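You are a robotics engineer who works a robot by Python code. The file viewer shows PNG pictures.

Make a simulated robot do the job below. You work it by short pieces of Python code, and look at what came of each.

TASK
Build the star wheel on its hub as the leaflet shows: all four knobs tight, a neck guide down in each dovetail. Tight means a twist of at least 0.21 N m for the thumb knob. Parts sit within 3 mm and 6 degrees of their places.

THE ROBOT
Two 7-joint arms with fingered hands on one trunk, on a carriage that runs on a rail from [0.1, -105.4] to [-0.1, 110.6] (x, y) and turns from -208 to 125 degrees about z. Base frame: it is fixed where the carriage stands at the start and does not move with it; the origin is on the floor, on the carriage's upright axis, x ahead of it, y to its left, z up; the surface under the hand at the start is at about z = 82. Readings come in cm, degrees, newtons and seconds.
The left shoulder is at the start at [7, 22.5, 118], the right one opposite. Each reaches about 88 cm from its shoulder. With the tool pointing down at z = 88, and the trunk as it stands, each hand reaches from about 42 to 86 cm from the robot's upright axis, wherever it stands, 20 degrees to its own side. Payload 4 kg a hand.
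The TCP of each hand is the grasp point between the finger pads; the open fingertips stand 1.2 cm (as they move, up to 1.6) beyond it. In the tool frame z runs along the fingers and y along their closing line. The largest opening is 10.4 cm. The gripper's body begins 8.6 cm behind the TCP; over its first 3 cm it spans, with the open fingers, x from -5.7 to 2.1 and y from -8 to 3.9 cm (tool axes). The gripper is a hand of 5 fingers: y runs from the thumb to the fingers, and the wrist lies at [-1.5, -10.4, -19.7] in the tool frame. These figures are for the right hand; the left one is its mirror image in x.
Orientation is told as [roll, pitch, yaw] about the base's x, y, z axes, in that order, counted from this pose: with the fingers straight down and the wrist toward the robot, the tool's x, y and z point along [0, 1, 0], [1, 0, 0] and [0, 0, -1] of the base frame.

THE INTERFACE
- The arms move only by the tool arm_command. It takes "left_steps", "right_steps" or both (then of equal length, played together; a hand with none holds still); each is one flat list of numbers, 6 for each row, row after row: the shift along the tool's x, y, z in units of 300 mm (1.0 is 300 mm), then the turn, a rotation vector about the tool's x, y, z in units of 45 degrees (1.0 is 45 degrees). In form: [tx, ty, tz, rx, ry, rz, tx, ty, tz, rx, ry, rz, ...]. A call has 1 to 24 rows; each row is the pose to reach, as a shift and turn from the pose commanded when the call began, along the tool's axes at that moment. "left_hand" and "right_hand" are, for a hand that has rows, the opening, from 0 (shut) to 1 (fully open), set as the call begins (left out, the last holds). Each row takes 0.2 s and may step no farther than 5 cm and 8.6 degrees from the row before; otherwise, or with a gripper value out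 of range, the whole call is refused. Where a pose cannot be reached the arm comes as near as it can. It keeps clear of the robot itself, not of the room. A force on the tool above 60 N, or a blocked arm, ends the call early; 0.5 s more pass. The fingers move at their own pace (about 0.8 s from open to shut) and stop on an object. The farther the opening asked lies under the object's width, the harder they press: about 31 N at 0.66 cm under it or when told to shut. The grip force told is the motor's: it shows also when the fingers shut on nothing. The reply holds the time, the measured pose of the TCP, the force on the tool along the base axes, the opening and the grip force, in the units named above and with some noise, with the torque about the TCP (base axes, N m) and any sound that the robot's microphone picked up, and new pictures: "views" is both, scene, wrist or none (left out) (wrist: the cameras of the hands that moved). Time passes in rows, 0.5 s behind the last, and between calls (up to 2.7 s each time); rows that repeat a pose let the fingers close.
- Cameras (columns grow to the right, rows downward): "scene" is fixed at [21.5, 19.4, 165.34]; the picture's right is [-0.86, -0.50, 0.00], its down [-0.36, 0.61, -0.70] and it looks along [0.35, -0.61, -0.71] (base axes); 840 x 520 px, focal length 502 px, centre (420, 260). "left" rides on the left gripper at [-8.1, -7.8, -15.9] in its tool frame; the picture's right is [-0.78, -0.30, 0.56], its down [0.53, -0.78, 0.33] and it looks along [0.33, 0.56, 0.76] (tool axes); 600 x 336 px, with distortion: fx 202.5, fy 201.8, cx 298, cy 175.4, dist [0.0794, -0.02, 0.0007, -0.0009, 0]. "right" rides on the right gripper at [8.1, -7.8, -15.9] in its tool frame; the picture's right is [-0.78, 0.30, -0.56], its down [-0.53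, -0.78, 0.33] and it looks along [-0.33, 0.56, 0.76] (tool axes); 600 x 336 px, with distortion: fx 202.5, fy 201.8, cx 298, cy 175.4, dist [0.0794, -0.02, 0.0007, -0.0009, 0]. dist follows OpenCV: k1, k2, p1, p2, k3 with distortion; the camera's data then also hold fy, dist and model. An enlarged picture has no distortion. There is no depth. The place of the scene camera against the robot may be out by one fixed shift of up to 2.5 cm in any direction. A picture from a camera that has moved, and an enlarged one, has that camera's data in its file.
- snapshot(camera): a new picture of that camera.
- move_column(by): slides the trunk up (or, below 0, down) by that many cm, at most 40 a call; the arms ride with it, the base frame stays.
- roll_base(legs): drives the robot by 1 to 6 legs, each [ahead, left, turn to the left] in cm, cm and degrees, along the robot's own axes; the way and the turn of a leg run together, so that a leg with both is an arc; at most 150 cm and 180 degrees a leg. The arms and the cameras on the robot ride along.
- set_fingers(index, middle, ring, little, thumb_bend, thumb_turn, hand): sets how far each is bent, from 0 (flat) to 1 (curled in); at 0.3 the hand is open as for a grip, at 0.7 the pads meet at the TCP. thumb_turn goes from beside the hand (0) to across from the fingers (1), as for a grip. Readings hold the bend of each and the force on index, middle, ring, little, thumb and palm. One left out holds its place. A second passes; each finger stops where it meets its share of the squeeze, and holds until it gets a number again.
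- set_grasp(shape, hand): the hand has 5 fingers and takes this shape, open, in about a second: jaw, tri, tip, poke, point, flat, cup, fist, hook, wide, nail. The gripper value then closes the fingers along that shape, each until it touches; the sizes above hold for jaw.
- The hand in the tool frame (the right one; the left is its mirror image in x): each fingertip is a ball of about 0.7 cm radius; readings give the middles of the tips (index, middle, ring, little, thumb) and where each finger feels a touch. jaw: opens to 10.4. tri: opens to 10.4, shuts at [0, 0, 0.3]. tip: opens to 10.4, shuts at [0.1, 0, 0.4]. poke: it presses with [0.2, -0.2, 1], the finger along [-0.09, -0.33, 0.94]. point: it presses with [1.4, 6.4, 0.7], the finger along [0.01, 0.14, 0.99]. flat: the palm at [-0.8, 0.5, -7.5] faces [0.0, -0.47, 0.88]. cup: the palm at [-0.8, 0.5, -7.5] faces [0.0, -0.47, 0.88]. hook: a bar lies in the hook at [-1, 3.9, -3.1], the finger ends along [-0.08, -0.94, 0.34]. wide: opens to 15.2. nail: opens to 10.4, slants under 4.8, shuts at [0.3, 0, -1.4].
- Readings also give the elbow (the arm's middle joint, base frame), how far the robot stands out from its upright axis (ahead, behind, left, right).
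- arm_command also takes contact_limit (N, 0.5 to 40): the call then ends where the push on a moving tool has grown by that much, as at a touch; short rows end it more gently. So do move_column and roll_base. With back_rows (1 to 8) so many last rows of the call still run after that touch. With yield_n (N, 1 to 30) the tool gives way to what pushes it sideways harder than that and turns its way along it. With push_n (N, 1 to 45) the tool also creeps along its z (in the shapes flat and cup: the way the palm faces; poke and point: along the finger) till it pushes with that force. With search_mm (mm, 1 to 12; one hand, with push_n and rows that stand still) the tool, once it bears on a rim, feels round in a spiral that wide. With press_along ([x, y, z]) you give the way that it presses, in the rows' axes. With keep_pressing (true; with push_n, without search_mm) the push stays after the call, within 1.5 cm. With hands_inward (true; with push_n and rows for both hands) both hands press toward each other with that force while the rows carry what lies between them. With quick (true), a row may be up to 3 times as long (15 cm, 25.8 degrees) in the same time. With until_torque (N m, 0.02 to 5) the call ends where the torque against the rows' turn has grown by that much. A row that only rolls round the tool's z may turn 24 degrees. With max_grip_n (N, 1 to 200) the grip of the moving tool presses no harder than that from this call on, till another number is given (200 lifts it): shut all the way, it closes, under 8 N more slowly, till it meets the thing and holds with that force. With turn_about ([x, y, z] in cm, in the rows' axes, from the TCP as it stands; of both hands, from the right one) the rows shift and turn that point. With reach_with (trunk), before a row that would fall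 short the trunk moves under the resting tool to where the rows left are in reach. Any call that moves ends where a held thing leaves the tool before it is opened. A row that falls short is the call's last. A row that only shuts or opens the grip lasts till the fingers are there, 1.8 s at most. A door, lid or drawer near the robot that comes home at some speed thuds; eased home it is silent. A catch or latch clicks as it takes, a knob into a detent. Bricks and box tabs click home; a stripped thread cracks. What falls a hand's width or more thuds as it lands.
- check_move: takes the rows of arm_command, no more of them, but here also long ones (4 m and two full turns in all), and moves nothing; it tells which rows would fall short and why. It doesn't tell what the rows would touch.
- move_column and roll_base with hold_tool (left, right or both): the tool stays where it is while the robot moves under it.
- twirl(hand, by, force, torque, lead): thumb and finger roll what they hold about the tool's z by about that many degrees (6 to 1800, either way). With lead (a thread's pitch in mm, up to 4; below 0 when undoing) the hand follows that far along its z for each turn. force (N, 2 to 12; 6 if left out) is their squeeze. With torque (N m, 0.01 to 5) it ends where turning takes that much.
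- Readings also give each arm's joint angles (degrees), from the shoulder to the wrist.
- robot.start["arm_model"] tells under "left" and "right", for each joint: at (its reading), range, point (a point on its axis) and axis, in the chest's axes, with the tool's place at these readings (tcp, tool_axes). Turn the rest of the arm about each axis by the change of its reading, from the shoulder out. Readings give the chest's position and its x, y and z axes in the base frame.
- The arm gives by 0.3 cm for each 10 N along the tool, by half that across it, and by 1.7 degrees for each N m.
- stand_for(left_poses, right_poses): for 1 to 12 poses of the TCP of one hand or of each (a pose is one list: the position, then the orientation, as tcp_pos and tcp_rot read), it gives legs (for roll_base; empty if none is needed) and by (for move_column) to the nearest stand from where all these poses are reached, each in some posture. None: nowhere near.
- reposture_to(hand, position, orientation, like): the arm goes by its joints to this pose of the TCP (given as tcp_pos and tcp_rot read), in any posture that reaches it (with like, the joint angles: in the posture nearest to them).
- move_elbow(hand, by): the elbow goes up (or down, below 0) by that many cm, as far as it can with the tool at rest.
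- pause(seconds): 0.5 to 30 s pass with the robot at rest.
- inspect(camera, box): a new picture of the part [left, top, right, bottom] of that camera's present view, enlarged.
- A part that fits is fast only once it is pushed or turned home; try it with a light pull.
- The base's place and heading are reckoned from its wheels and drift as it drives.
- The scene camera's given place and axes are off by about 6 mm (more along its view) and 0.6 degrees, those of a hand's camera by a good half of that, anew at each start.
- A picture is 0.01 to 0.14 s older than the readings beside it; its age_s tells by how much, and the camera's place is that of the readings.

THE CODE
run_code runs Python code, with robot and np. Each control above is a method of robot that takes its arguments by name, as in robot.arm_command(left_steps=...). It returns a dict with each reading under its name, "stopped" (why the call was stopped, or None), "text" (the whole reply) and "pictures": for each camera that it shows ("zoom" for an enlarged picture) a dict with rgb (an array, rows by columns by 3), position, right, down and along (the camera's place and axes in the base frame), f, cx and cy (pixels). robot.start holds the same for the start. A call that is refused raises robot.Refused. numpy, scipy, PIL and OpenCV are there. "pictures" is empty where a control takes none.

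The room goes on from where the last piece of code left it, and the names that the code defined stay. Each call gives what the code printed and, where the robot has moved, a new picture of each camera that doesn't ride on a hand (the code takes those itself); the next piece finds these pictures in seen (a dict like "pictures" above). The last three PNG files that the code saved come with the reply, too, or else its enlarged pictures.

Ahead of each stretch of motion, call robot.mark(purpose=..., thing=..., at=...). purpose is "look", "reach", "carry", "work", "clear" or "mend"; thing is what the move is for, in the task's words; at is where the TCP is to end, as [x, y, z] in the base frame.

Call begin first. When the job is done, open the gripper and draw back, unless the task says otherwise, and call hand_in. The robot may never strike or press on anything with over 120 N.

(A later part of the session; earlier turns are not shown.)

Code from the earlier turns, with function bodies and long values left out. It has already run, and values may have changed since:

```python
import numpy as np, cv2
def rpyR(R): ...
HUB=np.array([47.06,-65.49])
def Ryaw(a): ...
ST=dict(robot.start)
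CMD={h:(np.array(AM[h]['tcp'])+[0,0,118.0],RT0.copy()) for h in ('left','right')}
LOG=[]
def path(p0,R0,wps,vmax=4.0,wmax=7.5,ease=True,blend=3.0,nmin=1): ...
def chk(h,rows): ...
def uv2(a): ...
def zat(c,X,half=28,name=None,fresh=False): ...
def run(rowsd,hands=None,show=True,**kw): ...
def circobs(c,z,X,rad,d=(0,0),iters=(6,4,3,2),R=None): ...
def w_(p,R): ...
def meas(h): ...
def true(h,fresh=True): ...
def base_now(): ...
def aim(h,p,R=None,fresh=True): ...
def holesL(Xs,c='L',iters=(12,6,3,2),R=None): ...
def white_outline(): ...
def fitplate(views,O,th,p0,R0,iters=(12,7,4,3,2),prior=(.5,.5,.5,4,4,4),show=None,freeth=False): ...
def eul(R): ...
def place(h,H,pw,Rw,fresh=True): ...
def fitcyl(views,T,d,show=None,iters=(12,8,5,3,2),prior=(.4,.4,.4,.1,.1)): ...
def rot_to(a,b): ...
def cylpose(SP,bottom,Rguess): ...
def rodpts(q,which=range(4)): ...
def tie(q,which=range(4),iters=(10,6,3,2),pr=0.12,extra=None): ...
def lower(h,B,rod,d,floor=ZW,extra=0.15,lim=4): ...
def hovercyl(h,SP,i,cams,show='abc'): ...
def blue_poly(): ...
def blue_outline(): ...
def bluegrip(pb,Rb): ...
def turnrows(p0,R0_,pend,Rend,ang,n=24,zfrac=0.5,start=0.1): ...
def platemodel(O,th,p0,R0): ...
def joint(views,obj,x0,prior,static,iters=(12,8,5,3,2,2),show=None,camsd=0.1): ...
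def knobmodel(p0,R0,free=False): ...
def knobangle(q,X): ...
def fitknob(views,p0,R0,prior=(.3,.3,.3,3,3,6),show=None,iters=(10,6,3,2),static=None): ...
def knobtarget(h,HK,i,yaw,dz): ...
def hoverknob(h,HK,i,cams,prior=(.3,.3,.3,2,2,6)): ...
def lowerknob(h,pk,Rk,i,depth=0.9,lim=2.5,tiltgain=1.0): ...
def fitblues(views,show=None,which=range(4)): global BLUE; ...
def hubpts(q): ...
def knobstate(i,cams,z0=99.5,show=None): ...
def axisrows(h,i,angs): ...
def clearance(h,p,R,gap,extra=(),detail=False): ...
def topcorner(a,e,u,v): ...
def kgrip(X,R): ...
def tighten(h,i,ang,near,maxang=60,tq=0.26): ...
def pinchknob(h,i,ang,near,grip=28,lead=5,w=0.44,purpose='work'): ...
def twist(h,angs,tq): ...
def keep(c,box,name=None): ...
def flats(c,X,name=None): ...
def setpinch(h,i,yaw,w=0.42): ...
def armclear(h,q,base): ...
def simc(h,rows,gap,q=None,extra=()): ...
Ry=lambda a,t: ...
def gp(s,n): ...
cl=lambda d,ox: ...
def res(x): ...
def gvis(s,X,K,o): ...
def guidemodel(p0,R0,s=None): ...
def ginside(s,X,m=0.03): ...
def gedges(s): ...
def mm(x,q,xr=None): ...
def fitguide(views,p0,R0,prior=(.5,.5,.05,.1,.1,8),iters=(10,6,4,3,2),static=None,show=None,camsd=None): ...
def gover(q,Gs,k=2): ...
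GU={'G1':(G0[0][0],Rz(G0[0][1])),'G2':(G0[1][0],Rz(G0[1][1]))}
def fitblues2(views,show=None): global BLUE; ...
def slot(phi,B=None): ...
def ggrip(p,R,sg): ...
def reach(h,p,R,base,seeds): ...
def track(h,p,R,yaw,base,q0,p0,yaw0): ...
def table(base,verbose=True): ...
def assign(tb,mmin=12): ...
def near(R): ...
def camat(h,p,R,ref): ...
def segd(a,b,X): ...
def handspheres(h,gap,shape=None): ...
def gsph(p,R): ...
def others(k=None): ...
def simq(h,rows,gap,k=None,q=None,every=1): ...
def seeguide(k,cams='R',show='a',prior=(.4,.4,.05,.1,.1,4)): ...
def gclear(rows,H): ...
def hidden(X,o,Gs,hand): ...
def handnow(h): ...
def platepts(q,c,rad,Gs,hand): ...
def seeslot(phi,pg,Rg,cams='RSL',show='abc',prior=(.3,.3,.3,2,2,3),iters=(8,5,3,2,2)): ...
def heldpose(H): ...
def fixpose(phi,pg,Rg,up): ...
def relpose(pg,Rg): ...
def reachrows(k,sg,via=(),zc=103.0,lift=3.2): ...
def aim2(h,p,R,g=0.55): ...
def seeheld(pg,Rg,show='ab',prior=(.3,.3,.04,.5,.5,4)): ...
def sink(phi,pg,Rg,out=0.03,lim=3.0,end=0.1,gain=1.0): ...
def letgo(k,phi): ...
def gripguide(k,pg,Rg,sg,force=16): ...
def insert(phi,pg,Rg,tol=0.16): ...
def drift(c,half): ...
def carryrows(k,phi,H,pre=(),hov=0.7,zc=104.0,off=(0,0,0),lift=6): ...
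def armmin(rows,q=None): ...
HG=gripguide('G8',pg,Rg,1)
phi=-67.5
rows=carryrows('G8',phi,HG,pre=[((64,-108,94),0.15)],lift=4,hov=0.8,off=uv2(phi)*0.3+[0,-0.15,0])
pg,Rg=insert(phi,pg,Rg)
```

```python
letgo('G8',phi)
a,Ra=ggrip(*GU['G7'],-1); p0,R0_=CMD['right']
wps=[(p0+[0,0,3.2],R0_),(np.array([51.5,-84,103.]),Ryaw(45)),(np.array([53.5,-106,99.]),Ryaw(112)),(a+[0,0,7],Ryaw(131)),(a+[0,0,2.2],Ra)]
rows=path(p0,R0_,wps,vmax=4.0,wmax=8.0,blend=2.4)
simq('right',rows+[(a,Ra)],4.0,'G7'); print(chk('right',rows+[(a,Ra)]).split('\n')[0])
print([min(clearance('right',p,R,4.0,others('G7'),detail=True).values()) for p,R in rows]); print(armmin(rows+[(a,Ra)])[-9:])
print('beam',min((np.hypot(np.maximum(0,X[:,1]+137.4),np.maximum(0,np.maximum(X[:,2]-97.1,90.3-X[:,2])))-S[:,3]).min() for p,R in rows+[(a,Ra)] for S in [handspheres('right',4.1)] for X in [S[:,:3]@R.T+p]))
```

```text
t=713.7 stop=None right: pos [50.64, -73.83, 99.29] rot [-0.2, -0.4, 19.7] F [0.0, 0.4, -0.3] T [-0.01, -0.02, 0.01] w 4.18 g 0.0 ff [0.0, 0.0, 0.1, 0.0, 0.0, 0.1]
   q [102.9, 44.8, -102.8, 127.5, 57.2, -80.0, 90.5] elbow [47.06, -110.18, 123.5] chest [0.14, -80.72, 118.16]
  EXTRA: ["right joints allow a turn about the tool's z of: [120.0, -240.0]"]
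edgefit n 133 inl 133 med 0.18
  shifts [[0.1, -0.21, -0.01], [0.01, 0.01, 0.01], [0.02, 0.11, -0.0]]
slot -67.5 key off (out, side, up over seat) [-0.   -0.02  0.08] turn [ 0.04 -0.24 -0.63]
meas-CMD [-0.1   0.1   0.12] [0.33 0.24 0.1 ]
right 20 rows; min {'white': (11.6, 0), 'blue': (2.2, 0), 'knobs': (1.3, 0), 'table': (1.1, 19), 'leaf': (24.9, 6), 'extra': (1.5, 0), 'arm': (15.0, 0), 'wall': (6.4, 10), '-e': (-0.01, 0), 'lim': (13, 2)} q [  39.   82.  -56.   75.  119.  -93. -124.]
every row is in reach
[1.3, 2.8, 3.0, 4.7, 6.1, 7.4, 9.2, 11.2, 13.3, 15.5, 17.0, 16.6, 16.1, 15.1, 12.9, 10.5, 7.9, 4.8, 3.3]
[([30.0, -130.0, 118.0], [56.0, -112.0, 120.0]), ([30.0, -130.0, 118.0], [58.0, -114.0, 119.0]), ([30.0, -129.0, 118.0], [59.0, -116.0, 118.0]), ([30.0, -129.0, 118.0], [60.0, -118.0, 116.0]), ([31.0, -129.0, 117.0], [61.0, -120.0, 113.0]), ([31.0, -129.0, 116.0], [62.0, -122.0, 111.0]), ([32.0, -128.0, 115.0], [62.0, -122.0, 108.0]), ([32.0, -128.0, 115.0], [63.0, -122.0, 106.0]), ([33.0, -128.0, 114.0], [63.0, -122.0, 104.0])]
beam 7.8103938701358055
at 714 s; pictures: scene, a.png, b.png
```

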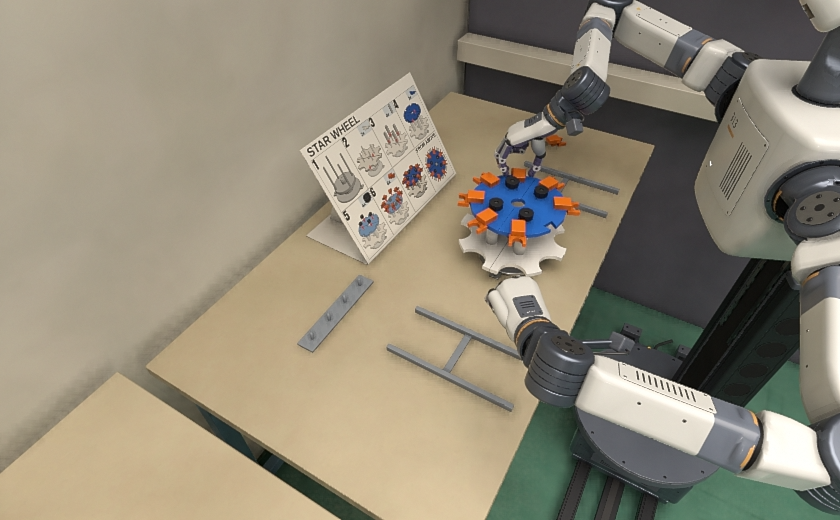

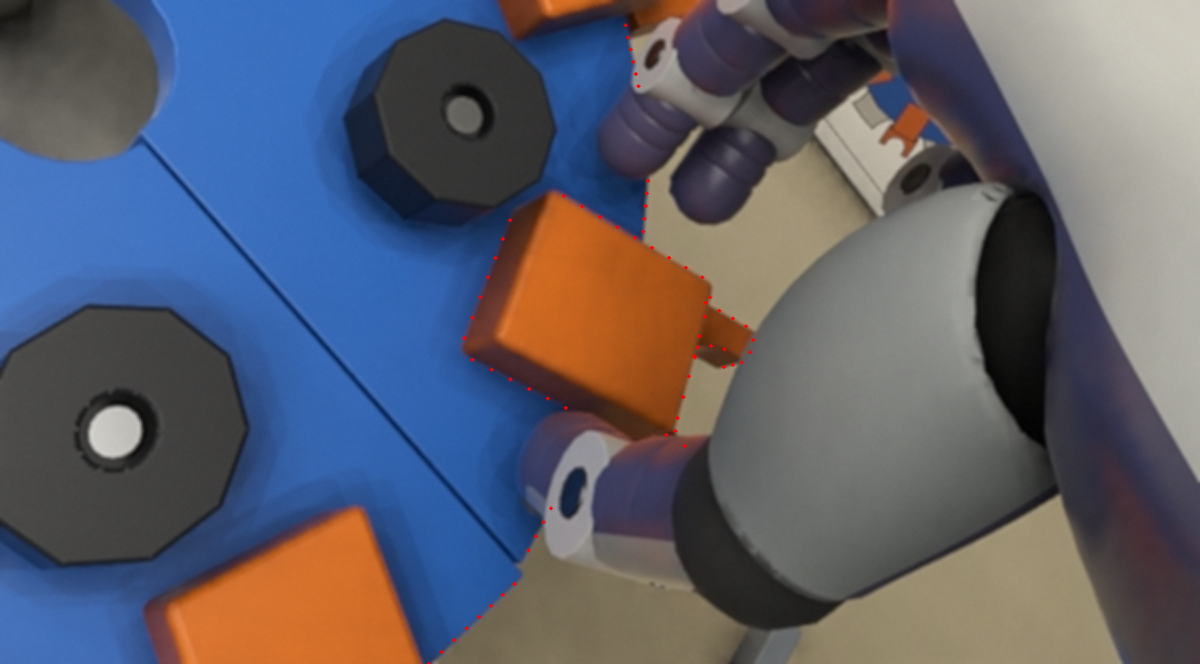

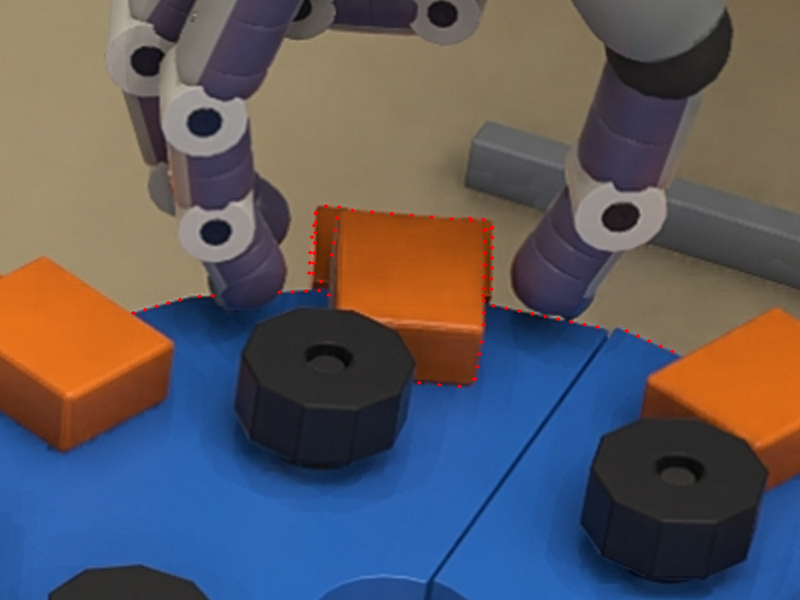

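```python
robot.mark(purpose='reach',thing='last neck guide',at=list(map(float,a)))
r=run({'right':rows})
pg,Rg=seeguide('G7',prior=(.4,.4,.03,.1,.1,4)); pt,Rt=true('right'); print(pt,rpyR(Rt),'err',ggrip(pg,Rg,-1)[0]-pt,'meas-CMD',meas('right')[0]-CMD['right'][0])
```

```text
t=718.0 stop=None right: pos [54.24, -115.94, 86.39] rot [0.4, 0.2, 134.0] F [0.2, 0.1, -0.6] T [-0.02, 0.0, 0.0] w 4.21 g 0.1 ff [0.0, 0.0, 0.1, 0.0, 0.0, 0.0]
   q [91.8, 83.6, -113.9, 76.4, 126.9, -89.3, -125.7] elbow [33.37, -127.48, 117.39] chest [0.13, -80.64, 118.39]
  EXTRA: ["right joints allow a turn about the tool's z of: [100.0, -70.0]"]
edgefit n 64 inl 64 med 0.15
  shifts [[-0.0, 0.0, -0.0]]
G7 [  52.96 -116.6    82.04] [  -0.     -0.   -135.87] moved [-0.18  0.28 -0.01]
[  54.13 -115.71   86.39] [  0.52   0.05 133.84] err [-0.05  0.33 -2.11] meas-CMD [-0.02 -0.28 -0.1 ]
at 718 s; pictures: scene, a.png
```

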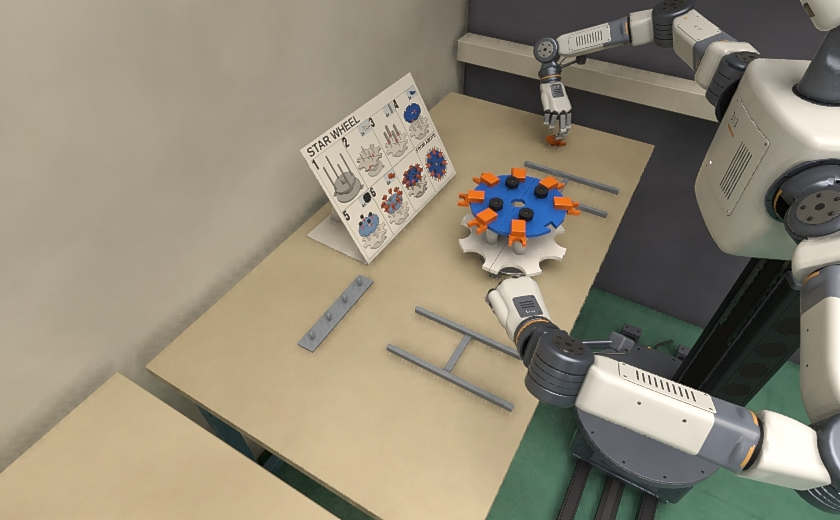

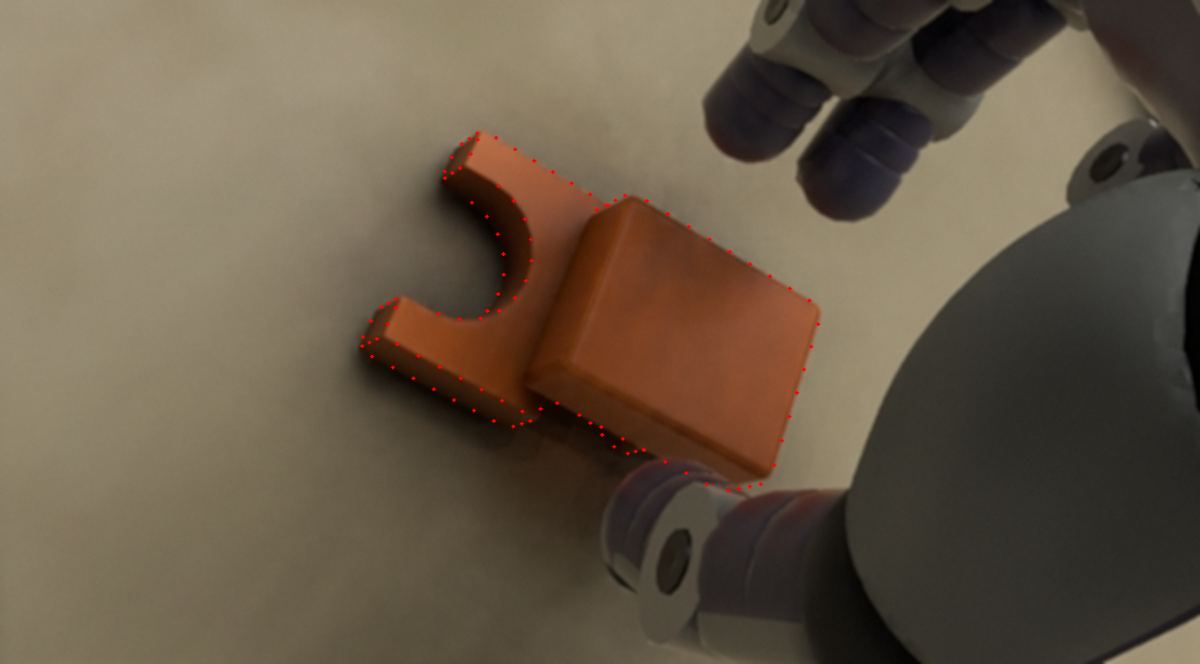

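```python
HG=gripguide('G7',pg,Rg,-1); phi=157.5
rows=carryrows('G7',phi,HG,pre=[((51,-104,97),0.2)],lift=5,hov=0.7)
```

```text
t=719.0 stop=None right: pos [54.14, -115.33, 84.46] rot [0.0, 0.4, 134.3] F [0.8, -0.8, -1.0] T [0.01, -0.02, 0.0] w 4.21 g 0.1 ff [0.0, 0.0, 0.0, 0.0, 0.0, 0.1]
   q [89.2, 82.6, -114.5, 76.1, 127.8, -86.2, -127.6] elbow [33.67, -127.57, 117.33] chest [0.13, -80.63, 118.39]
  EXTRA: ["right joints allow a turn about the tool's z of: [100.0, -70.0]"]
grip err in tool [-0.01  0.01  0.17]
t=720.4 stop=None right: pos [54.15, -115.33, 84.48] rot [-0.1, 0.4, 134.3] F [0.6, -1.1, 0.1] T [0.01, -0.03, 0.0] w 2.37 g 15.7 ff [6.4, 6.5, 0.0, 0.0, 12.9, 0.0]
   q [89.2, 82.6, -114.5, 76.1, 127.8, -86.2, -127.6] elbow [33.73, -127.51, 117.39] chest [0.14, -80.64, 118.39]
  EXTRA: ["right joints allow a turn about the tool's z of: [100.0, -70.0]"]
[0.93, 1.78, 0.46] [-0.88, 1.73, 0.36] [-0.03, -2.03, 0.3]
edgefit n 106 inl 105 med 0.12
[  53.02 -116.72   82.09] [   0.72   -0.08 -136.34] in tool [ 1.7  -0.2   2.42] scene shift [ 0.1  -0.05  0.07]
right 21 rows; min {'white': (11.5, 20), 'blue': (2.0, 20), 'knobs': (1.5, 20), 'table': (2.7, 0), 'leaf': (28.6, 6), 'extra': (2.7, 20), 'arm': (13.8, 20), 'wall': (6.8, 4), '-e': (-0.01, 3), 'lim': (13, 13)} q [ 84.  29. -80. 125.  61. -75.  52.]
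guide [35.9, 35.3, 33.2, 30.2, 27.0, 23.9, 20.7, 17.5, 14.5, 11.8, 9.0, 6.3, 4.3, 2.6, 2.4, 2.1, 2.3, 3.2, 2.1, 1.1, 0.7]
every row is in reach
at 720 s; pictures: scene, a.png, b.png
```

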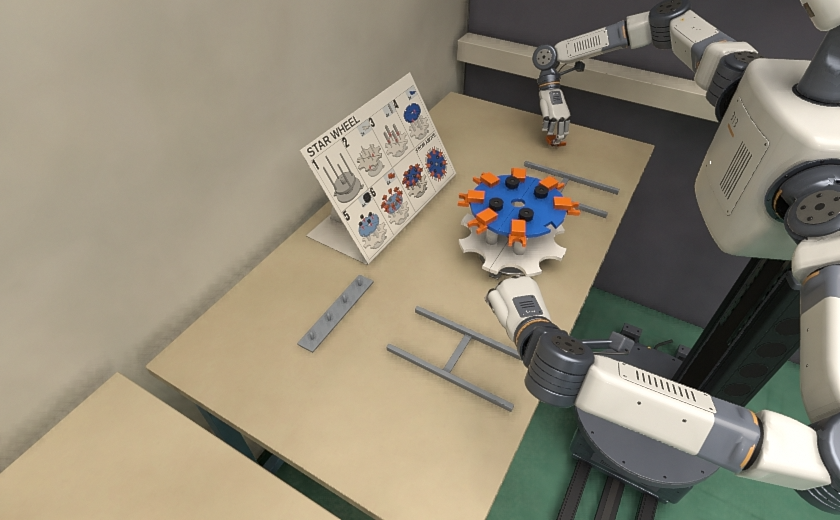

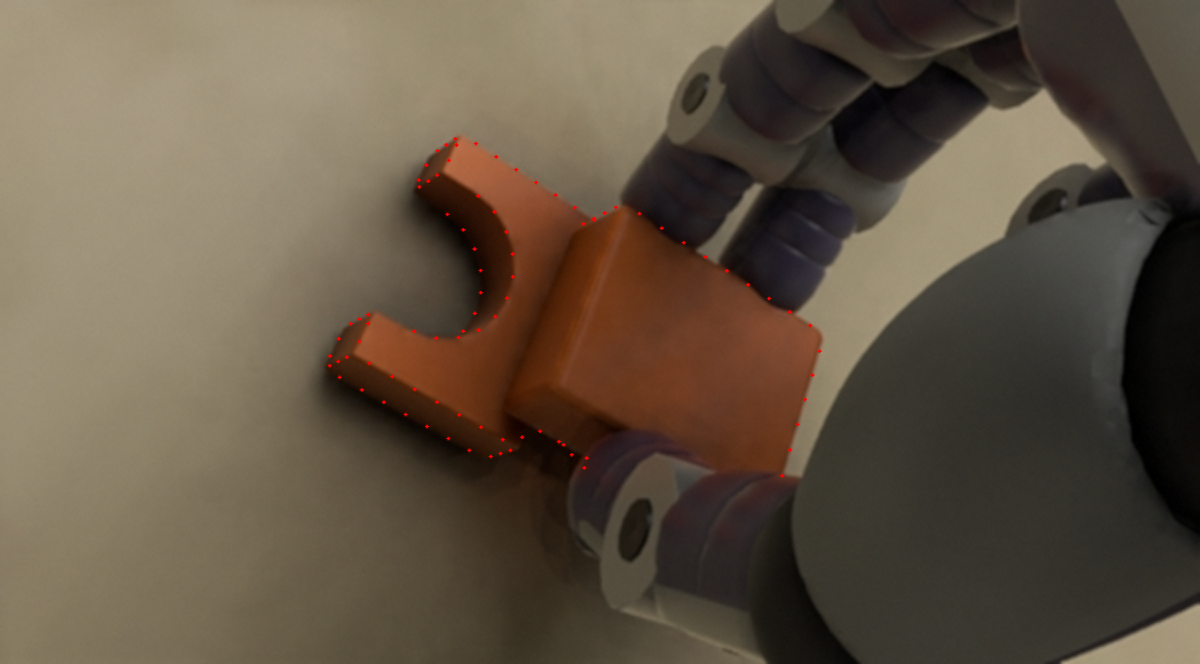

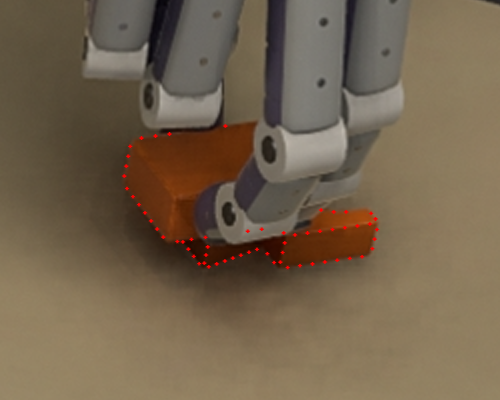

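```python
print(ST['right_touch'],ST['right_fingertips'])
for l in LOG[-40:]:
    if l['right_gripper_force']>12 and l['right_tcp_pos'][2]<86: print(l['time'],l['right_tcp_pos'][2],l['right_touch'])
```

```text
[[0.92, 1.35, 0.4], [-0.97, 1.31, 0.41], None, None, [-0.01, -1.53, 0.3]] [[0.93, 1.78, 0.46], [-0.88, 1.73, 0.36], [-2.5, -0.74, -5.82], [-3.6, -0.8, -6.47], [-0.03, -2.03, 0.3]]
638.2 84.3 [[0.77, 1.52, 0.41], [-0.94, 1.37, 0.38], None, None, [-0.02, -1.43, 0.32]]
657.0 84.26 [[0.88, 1.18, 0.43], [-0.79, 1.24, 0.41], None, None, [0.0, -1.51, 0.29]]
672.7 84.31 [[0.83, 1.18, 0.4], [-0.97, 1.22, 0.42], None, None, [0.03, -1.64, 0.31]]
688.7 84.17 [[0.89, 1.32, 0.34], [-0.92, 1.24, 0.37], None, None, [-0.02, -1.56, 0.27]]
704.6 84.31 [[0.8, 1.26, 0.42], [-0.75, 1.12, 0.37], None, None, [-0.09, -1.71, 0.21]]
720.4 84.48 [[0.92, 1.35, 0.4], [-0.97, 1.31, 0.41], None, None, [-0.01, -1.53, 0.3]]
at 720 s; pictures: none, as the robot has not moved
```

```python
robot.mark(purpose='carry',thing='neck guide into its dovetail',at=list(map(float,ggrip(*slot(phi),-1)[0])))
r=run({'right':rows},max_grip_n=13)
pg,Rg=seeslot(phi,*heldpose(HG))
```

```text
t=725.1 stop=None right: pos [38.68, -61.47, 100.64] rot [-0.4, 0.2, 67.4] F [-0.4, 0.2, -0.5] T [0.0, -0.04, 0.02] w 2.22 g 12.8 ff [6.2, 6.2, 0.0, 0.1, 12.5, 0.0]
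   q [108.9, 27.9, -105.1, 124.8, 66.9, -54.8, 63.1] elbow [47.7, -100.76, 127.76] chest [0.12, -80.6, 118.4]
  EXTRA: ["right joints allow a turn about the tool's z of: [140.0, -210.0]"]
edgefit n 246 inl 244 med 0.18
  shifts [[-0.0, -0.04, 0.02], [-0.04, -0.01, -0.01], [0.01, -0.01, -0.04]]
slot 157.5 key off (out, side, up over seat) [-0.19 -0.11  1.7 ] turn [0.25 0.03 0.53]
at 725 s; pictures: scene, a.png, b.png, c.png
```

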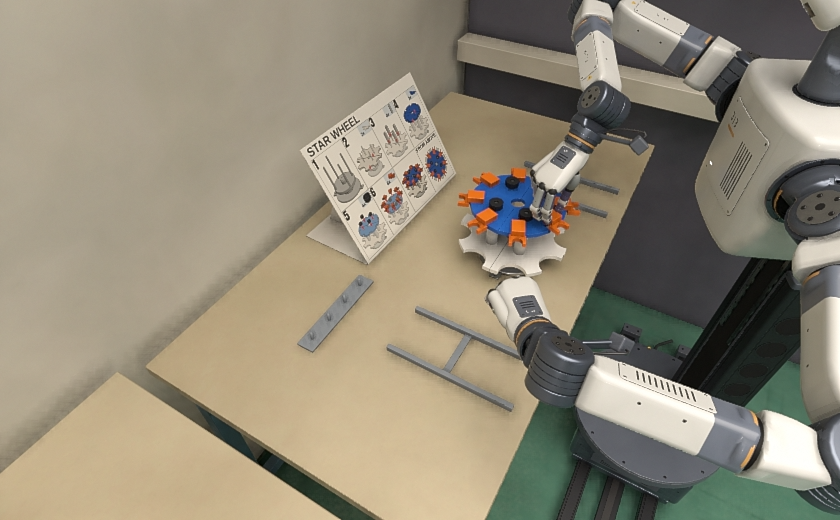

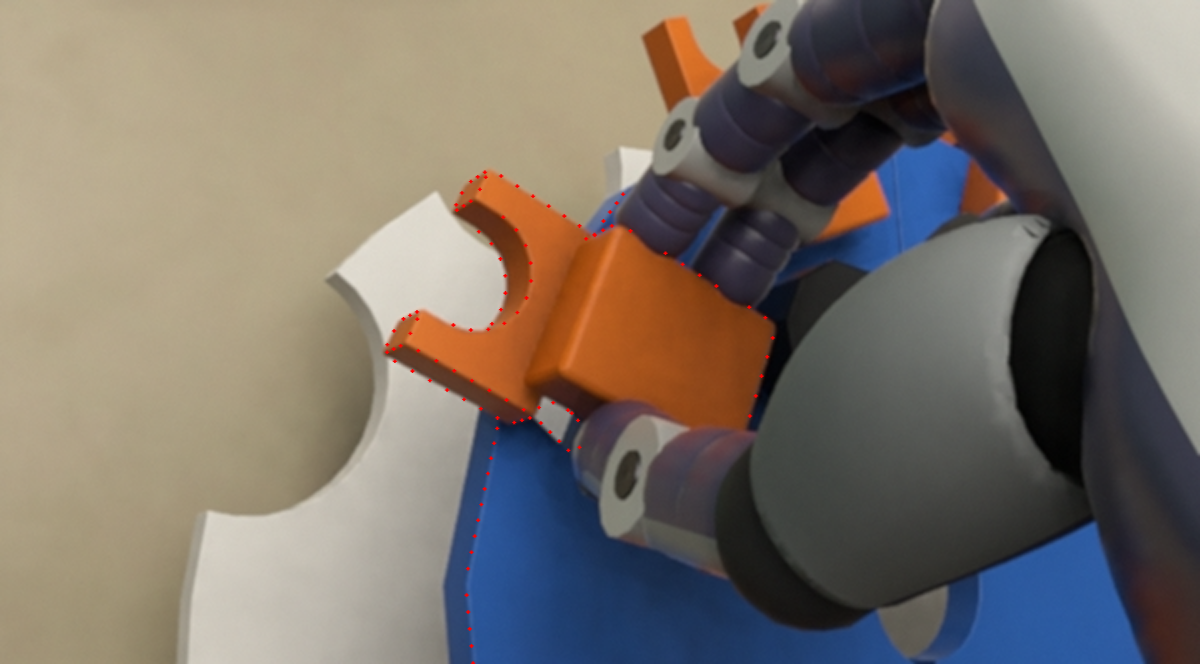

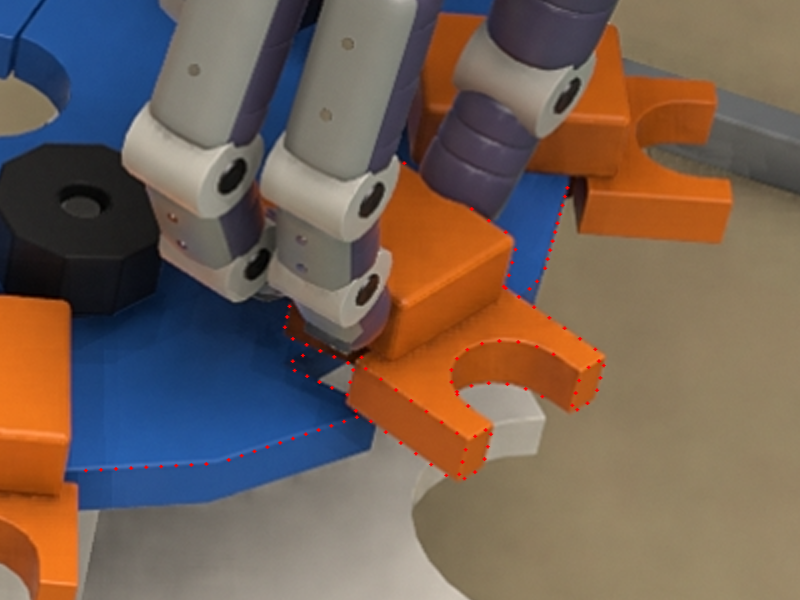

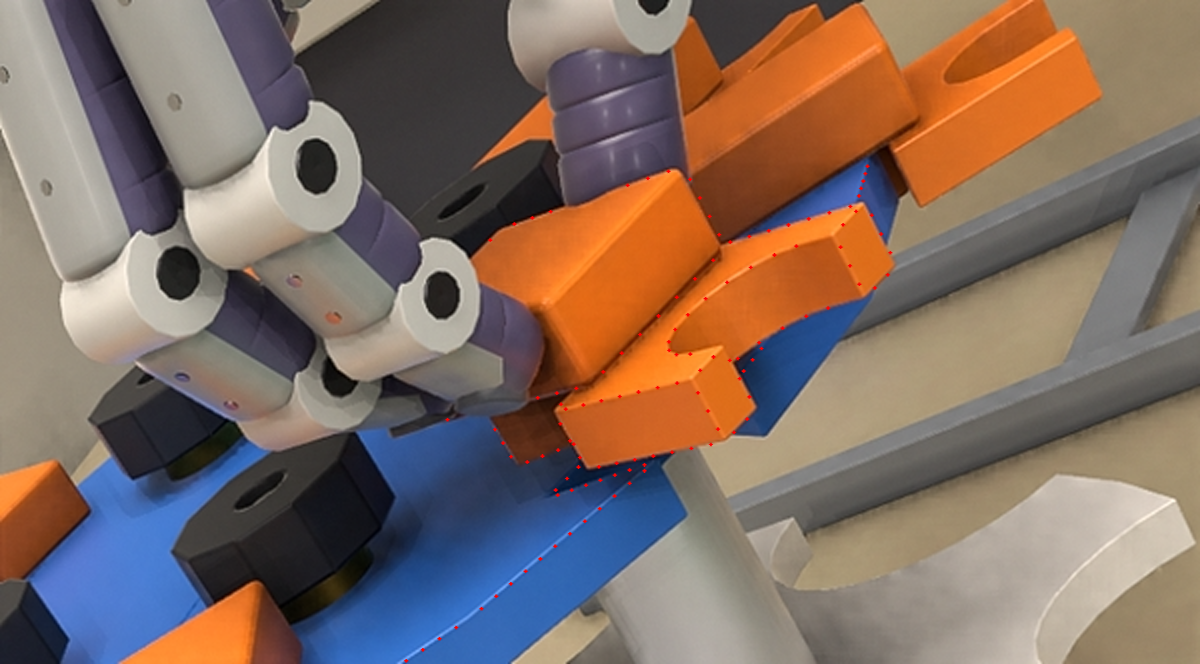

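```python
ps,Rs=slot(phi)
robot.mark(purpose='carry',thing='last neck guide: down into its dovetail',at=list(map(float,CMD['right'][0]-[0,0,1.5])))
pg,Rg=insert(phi,pg,Rg)
print(pg,CMD['right'][0])
```

```text
t=725.7 stop=None right: pos [38.56, -61.64, 100.19] rot [-0.7, -0.4, 66.9] F [-0.3, 0.6, -1.0] T [-0.01, -0.02, 0.0] w 2.22 g 13.3 ff [6.3, 6.2, 0.1, 0.0, 12.3, 0.0]
   q [108.4, 27.5, -105.3, 125.5, 64.8, -55.4, 65.1] elbow [48.25, -100.13, 127.34] chest [0.13, -80.62, 118.4]
  EXTRA: ["right joints allow a turn about the tool's z of: [120.0, -210.0]"]
edgefit n 258 inl 252 med 0.19
  shifts [[-0.01, 0.03, 0.01], [-0.04, -0.02, -0.01], [0.03, -0.01, -0.04]]
slot 157.5 key off (out, side, up over seat) [ 0.01 -0.05  1.34] turn [-0.22  0.39  0.11]
t=727.9 stop=None right: pos [38.37, -61.63, 99.07] rot [-0.1, -0.2, 66.9] F [1.8, 0.7, 1.1] T [0.05, -0.01, 0.01] w 1.95 g 12.9 ff [6.4, 6.5, 0.0, 0.0, 11.4, 0.0]
   q [106.6, 27.7, -105.9, 125.6, 62.7, -54.9, 65.9] elbow [47.97, -100.19, 126.97] chest [0.13, -80.64, 118.41]
  EXTRA: ["right joints allow a turn about the tool's z of: [120.0, -210.0]"]
edgefit n 213 inl 208 med 0.17
  shifts [[-0.07, -0.01, -0.14], [-0.03, -0.0, -0.02], [0.02, 0.0, -0.04]]
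slot 157.5 key off (out, side, up over seat) [0.03 0.01 0.13] turn [ 0.04  1.66 -1.59]
[ 36.93 -61.02  96.61] [ 38.3  -61.6   99.09]
at 728 s; pictures: scene, a.png, b.png, c.png
```

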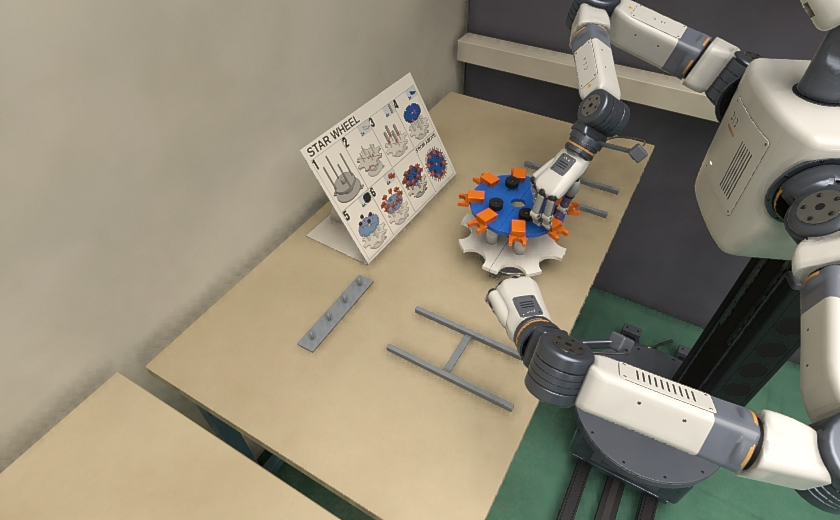

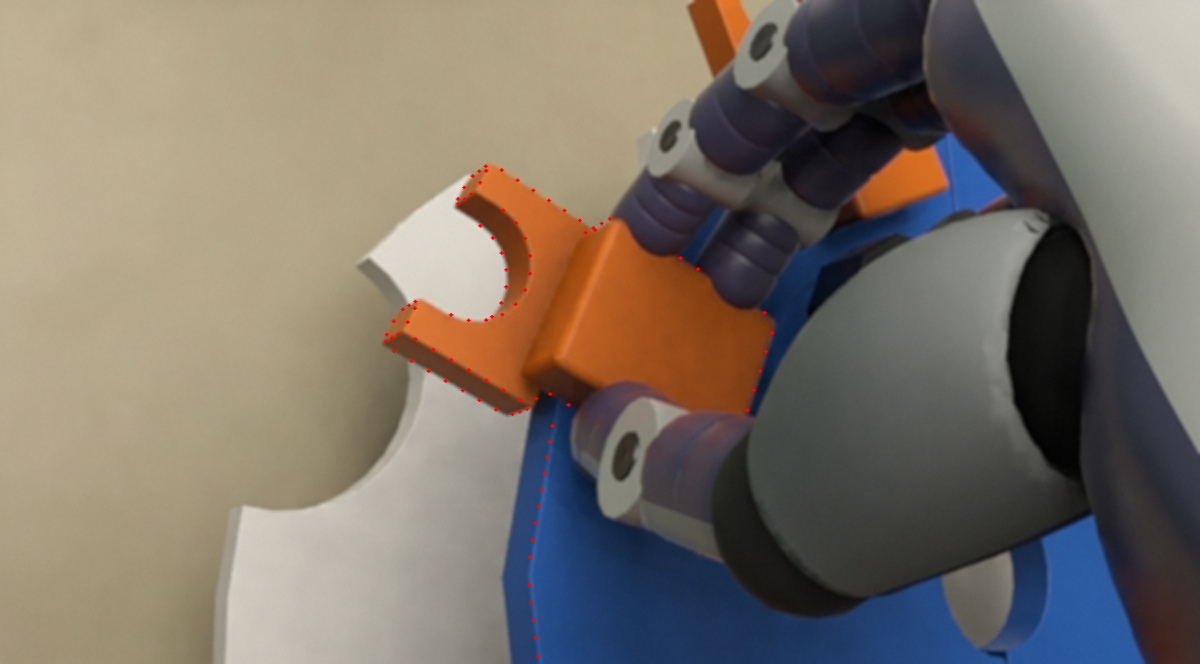

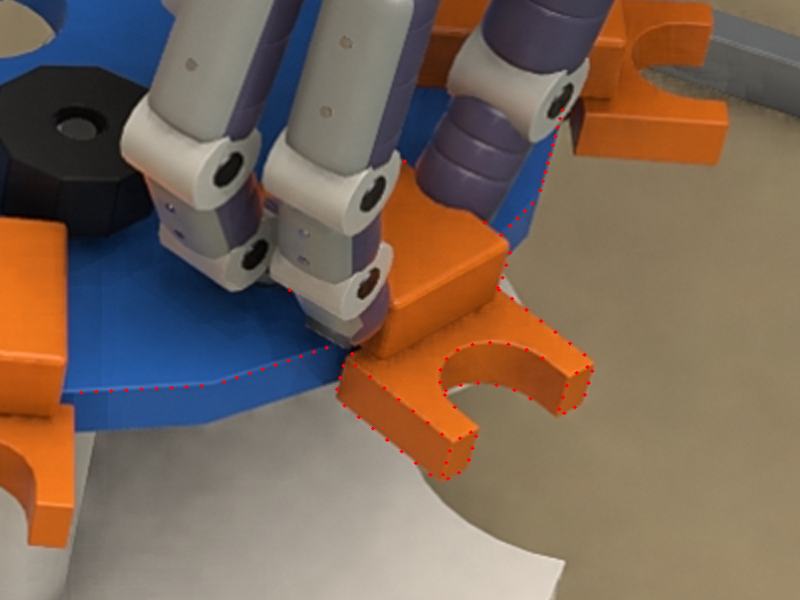

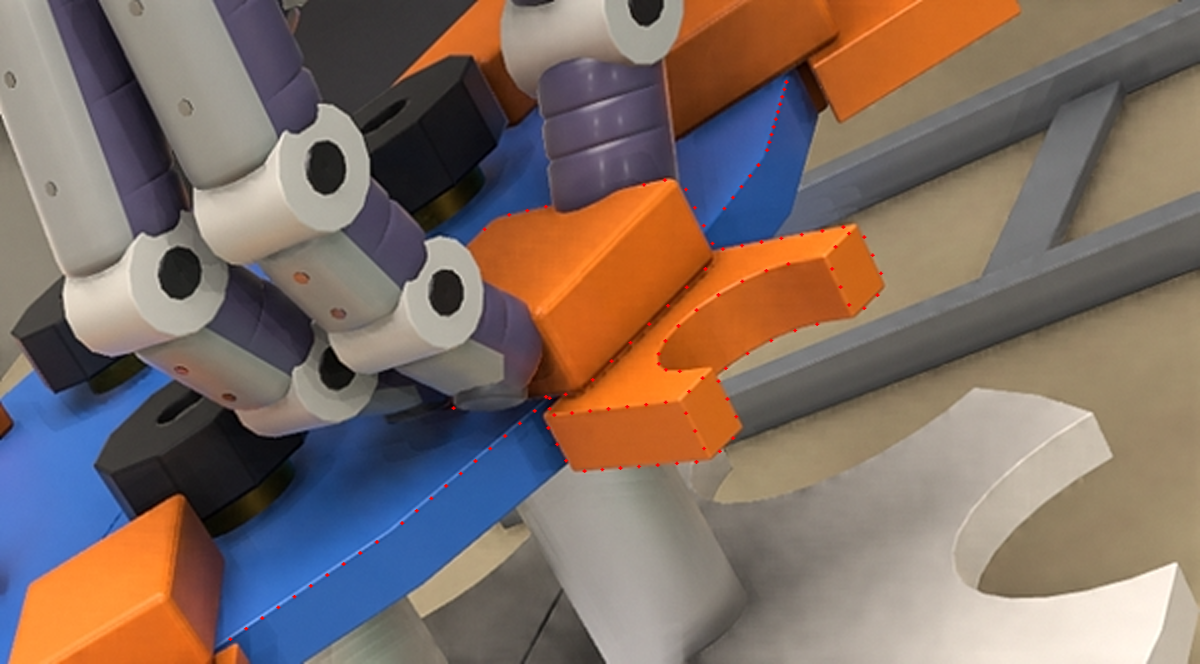

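```python
out=letgo('G7',phi)
print(out[0])
```

```text
t=729.7 stop=None right: pos [38.29, -61.75, 99.23] rot [0.0, -0.2, 66.9] F [-0.3, 0.2, 1.3] T [0.04, 0.01, -0.03] w 4.0 g 0.1 ff [0.1, 0.0, 0.0, 0.1, 0.0, 0.0]
   q [106.8, 27.7, -105.6, 125.7, 63.2, -55.1, 65.8] elbow [48.02, -100.25, 126.9] chest [0.12, -80.63, 118.4]
  EXTRA: ["right joints allow a turn about the tool's z of: [120.0, -210.0]"]
edgefit n 234 inl 227 med 0.18
  shifts [[-0.13, 0.02, -0.07], [-0.03, -0.01, -0.01], [0.01, 0.02, -0.03]]
slot 157.5 key off (out, side, up over seat) [0.11 0.   0.13] turn [-0.16  0.17  0.03]
meas-CMD [-0.01 -0.15 -0.26] [-0.15 -0.    0.2 ]
[ 36.84 -61.01  96.64]
at 730 s; pictures: scene, a.png, b.png
```

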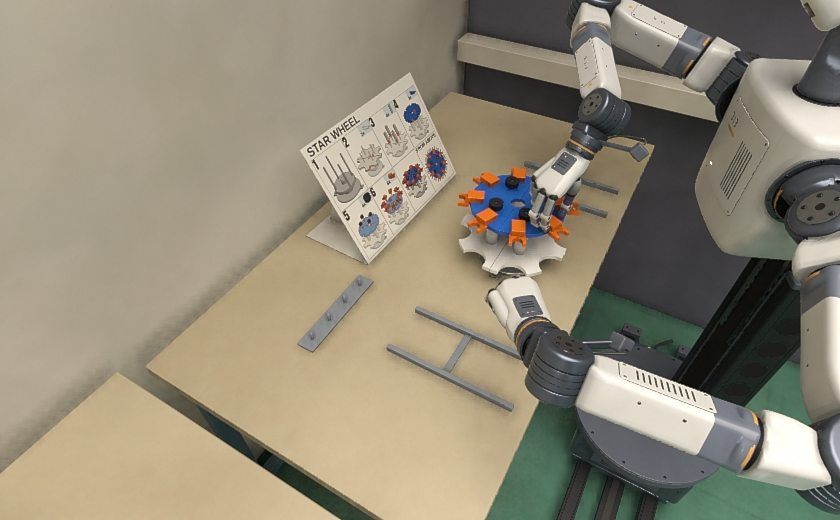

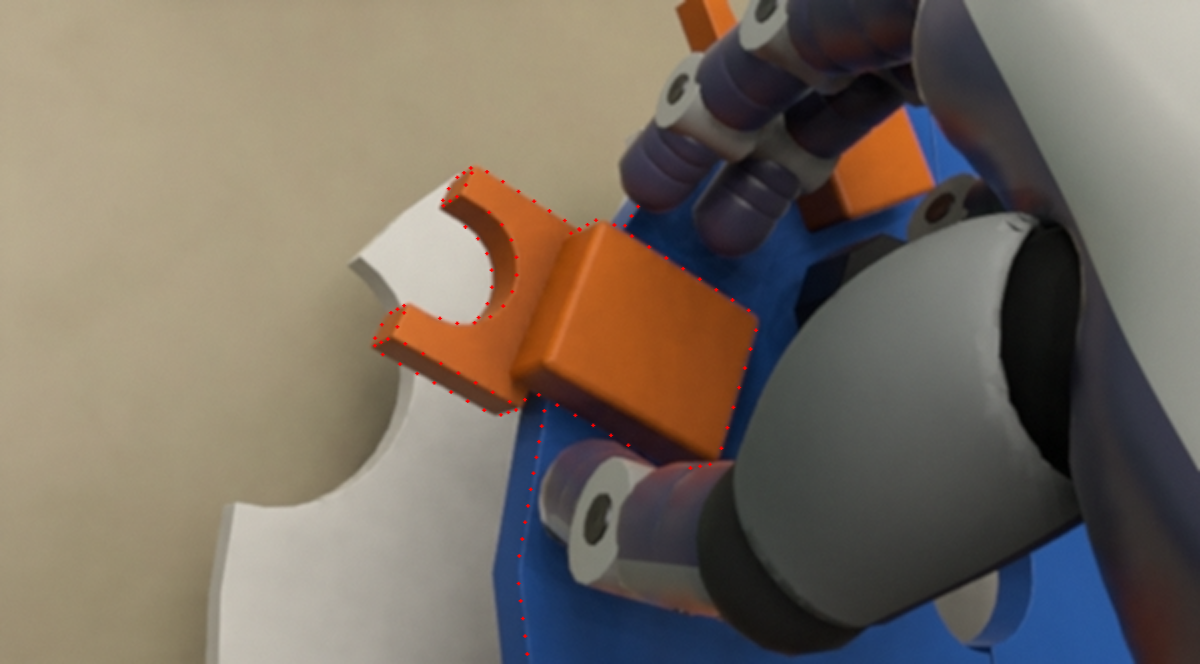

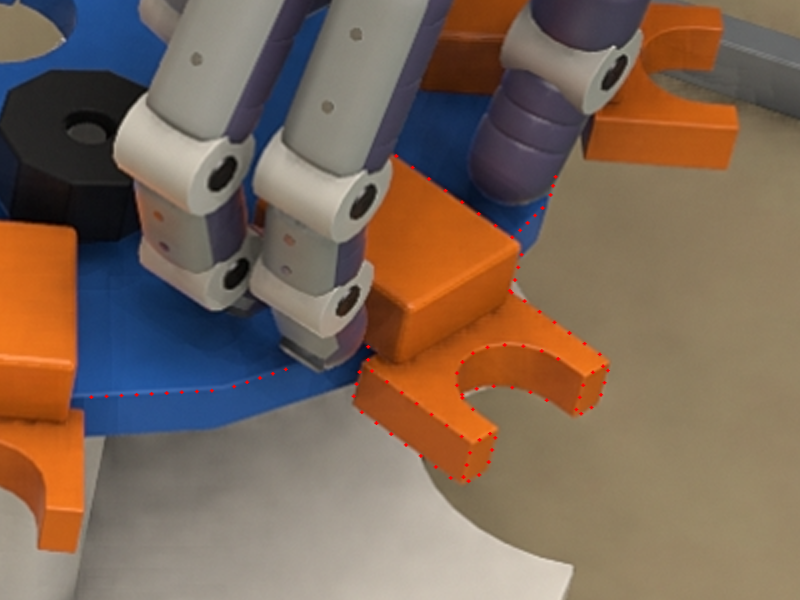

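```python
p0,R0_=CMD['right']; print(p0, eul(R0_@Ryaw(0).T) if True else None)
```

```text
[ 38.29 -61.75  99.23] [ 0.  -0.2 66.9]
at 730 s; pictures: none, as the robot has not moved
```

```python
p0,R0_=CMD['right']
wps=[(p0+[0,0,6.5],R0_),(np.array([37,-76,109.]),Ryaw(55)),(np.array([39,-90,109.]),Ryaw(45))]
rows=path(p0,R0_,wps,vmax=3.5)
print(len(rows))
try: simq('right',rows,4.0)
except Exception as e: print('simq',e)
print(chk('right',rows))
```

```text
13
right 13 rows; min {'white': (11.2, 0), 'blue': (1.8, 0), 'knobs': (1.5, 0), 'table': (17.3, 0), 'leaf': (37.4, 0), 'extra': (1.1, 0), 'arm': (14.6, 0), 'wall': (12.2, 12), '-e': (-3.35, 12), 'lim': (2, 6)} q [  48.   69.  -10.  142.   95. -100.   40.]
right hand would fall short: row 8, 9, 10, 11, 12, 13 (row 8: joint 4 at its end (1 is at the shoulder); short by 0.9 cm and 1.0 degrees; the last pose is in reach with the trunk moved by -10.0 cm; with reach_with the robot looks for a place from which the rows are in reach)
right fingertips at the last pose, as now bent (base frame): [[40.3, -87.3, 108.8], [41.5, -88.5, 108.8], [40.2, -92.1, 114.7], [41.0, -93.0, 115.4], [36.9, -91.9, 108.9]]
at 730 s; pictures: scene
```

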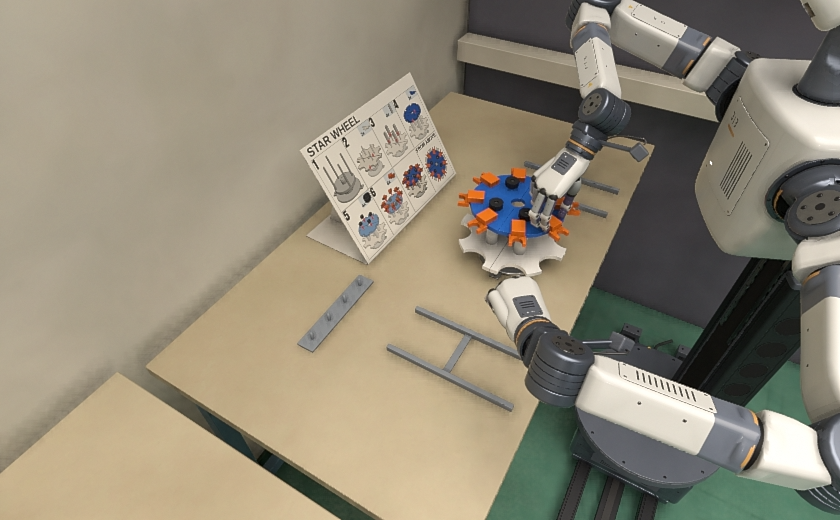

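```python
p0,R0_=CMD['right']
for end,yaw in (((49,-90,106.),50),((50,-91,106.),35),((52,-91,106.),45)):
    wps=[(p0+[0,0,6.5],R0_),(np.array(end),Ryaw(yaw))]
    rows=path(p0,R0_,wps,vmax=3.5,blend=2.5)
    print(end,yaw,len(rows))
    simq('right',rows,4.0)
    print(chk('right',rows))
print(np.array([r[0] for r in rows]))
```

```text
(49, -90, 106.0) 50 13
right 13 rows; min {'white': (11.3, 0), 'blue': (1.8, 0), 'knobs': (1.5, 0), 'table': (17.3, 0), 'leaf': (29.2, 12), 'extra': (1.1, 0), 'arm': (14.7, 0), 'wall': (7.9, 12), '-e': (-0.01, 1), 'lim': (7, 8)} q [ 80.  85. -63. 134.  87. -68.  24.]
every row is in reach
right fingertips at the last pose, as now bent (base frame): [[50.0, -87.3, 105.8], [51.4, -88.3, 105.8], [50.4, -92.0, 111.7], [51.3, -92.9, 112.4], [47.1, -92.1, 105.9]]
(50, -91, 106.0) 35 13
right 13 rows; min {'white': (11.3, 0), 'blue': (1.9, 0), 'knobs': (1.5, 0), 'table': (17.4, 0), 'leaf': (28.2, 12), 'extra': (1.2, 0), 'arm': (14.7, 0), 'wall': (8.1, 12), '-e': (-0.01, 1), 'lim': (6, 8)} q [ 82.  85. -65. 137.  78. -74.  41.]
every row is in reach
right fingertips at the last pose, as now bent (base frame): [[51.7, -88.6, 105.8], [52.7, -90.0, 105.8], [50.8, -93.3, 111.7], [51.4, -94.4, 112.4], [47.6, -92.6, 105.9]]
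(52, -91, 106.0) 45 14
right 14 rows; min {'white': (11.2, 0), 'blue': (1.8, 0), 'knobs': (1.5, 0), 'table': (17.3, 0), 'leaf': (26.6, 13), 'extra': (1.1, 0), 'arm': (14.6, 0), 'wall': (8.2, 13), '-e': (-0.01, 1), 'lim': (9, 8)} q [ 79.  84. -63. 130.  84. -69.  25.]
every row is in reach
right fingertips at the last pose, as now bent (base frame): [[53.3, -88.4, 105.8], [54.5, -89.5, 105.8], [53.2, -93.2, 111.7], [54.0, -94.1, 112.4], [49.9, -93.0, 105.9]]
[[ 38.29 -61.75 100.46]
 [ 38.29 -61.75 103.23]
 [ 38.72 -62.67 105.3 ]
 [ 39.84 -65.07 105.76]
 [ 41.15 -67.86 105.79]
 [ 42.46 -70.64 105.81]
 [ 43.77 -73.43 105.84]
 [ 45.07 -76.22 105.86]
 [ 46.38 -79.01 105.89]
 [ 47.69 -81.8  105.92]
 [ 48.99 -84.59 105.94]
 [ 50.3  -87.37 105.97]
 [ 51.48 -89.88 105.99]
 [ 52.   -91.   106.  ]]
at 730 s; pictures: scene
```

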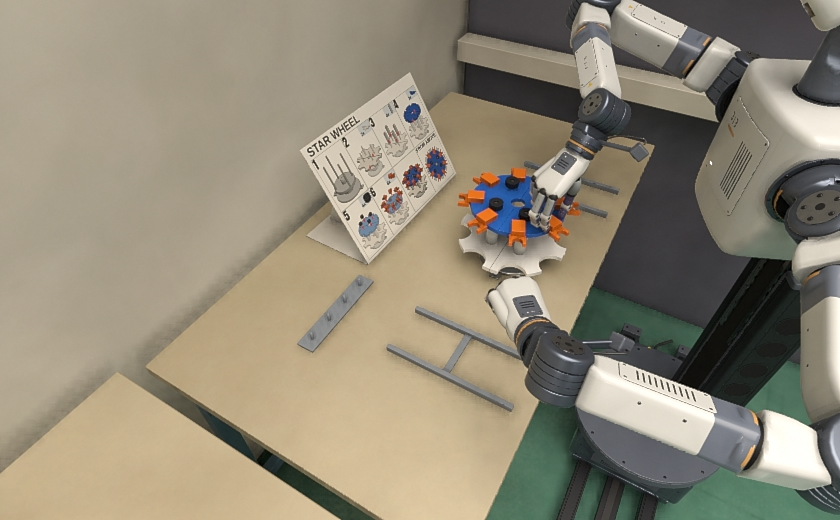

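```python
p0,R0_=CMD['right']; end=np.array([52,-89,106.])
robot.mark(purpose='clear',thing='right hand: back from the finished star wheel',at=list(map(float,end)))
rows=path(p0,R0_,[(p0+[0,0,6.5],R0_),(end,Ryaw(45))],vmax=3.5,blend=2.5)
r=run({'right':rows[:3]})
if not r['stopped']:
    r=run({'right':rows[3:]},{'right':0.9})
zat('S',np.r_[HUB,95.5],43,'a.png')
```

```text
t=730.8 stop=None right: pos [38.71, -62.83, 105.65] rot [0.0, -0.2, 66.4] F [0.6, 0.3, -0.1] T [0.01, 0.02, -0.03] w 4.0 g 0.2 ff [0.0, 0.0, 0.1, 0.1, 0.0, 0.0]
   q [114.3, 31.0, -101.0, 125.7, 76.2, -56.9, 59.5] elbow [46.81, -102.6, 130.33] chest [0.13, -80.6, 118.41]
  EXTRA: ["right joints allow a turn about the tool's z of: [150.0, -210.0]"]
t=733.4 stop=None right: pos [51.91, -88.77, 106.25] rot [0.0, 0.1, 44.8] F [0.4, -0.8, -0.3] T [0.03, 0.02, 0.04] w 9.4 g 0.1 ff [0.0, 0.0, 0.0, 0.1, 0.0, 0.1]
   q [119.5, 80.8, -105.4, 130.4, 84.5, -64.8, 30.5] elbow [34.14, -127.14, 121.15] chest [0.17, -80.72, 118.36]
  EXTRA: ["right joints allow a turn about the tool's z of: [150.0, -200.0]"]
at 733 s; pictures: scene, a.png
```

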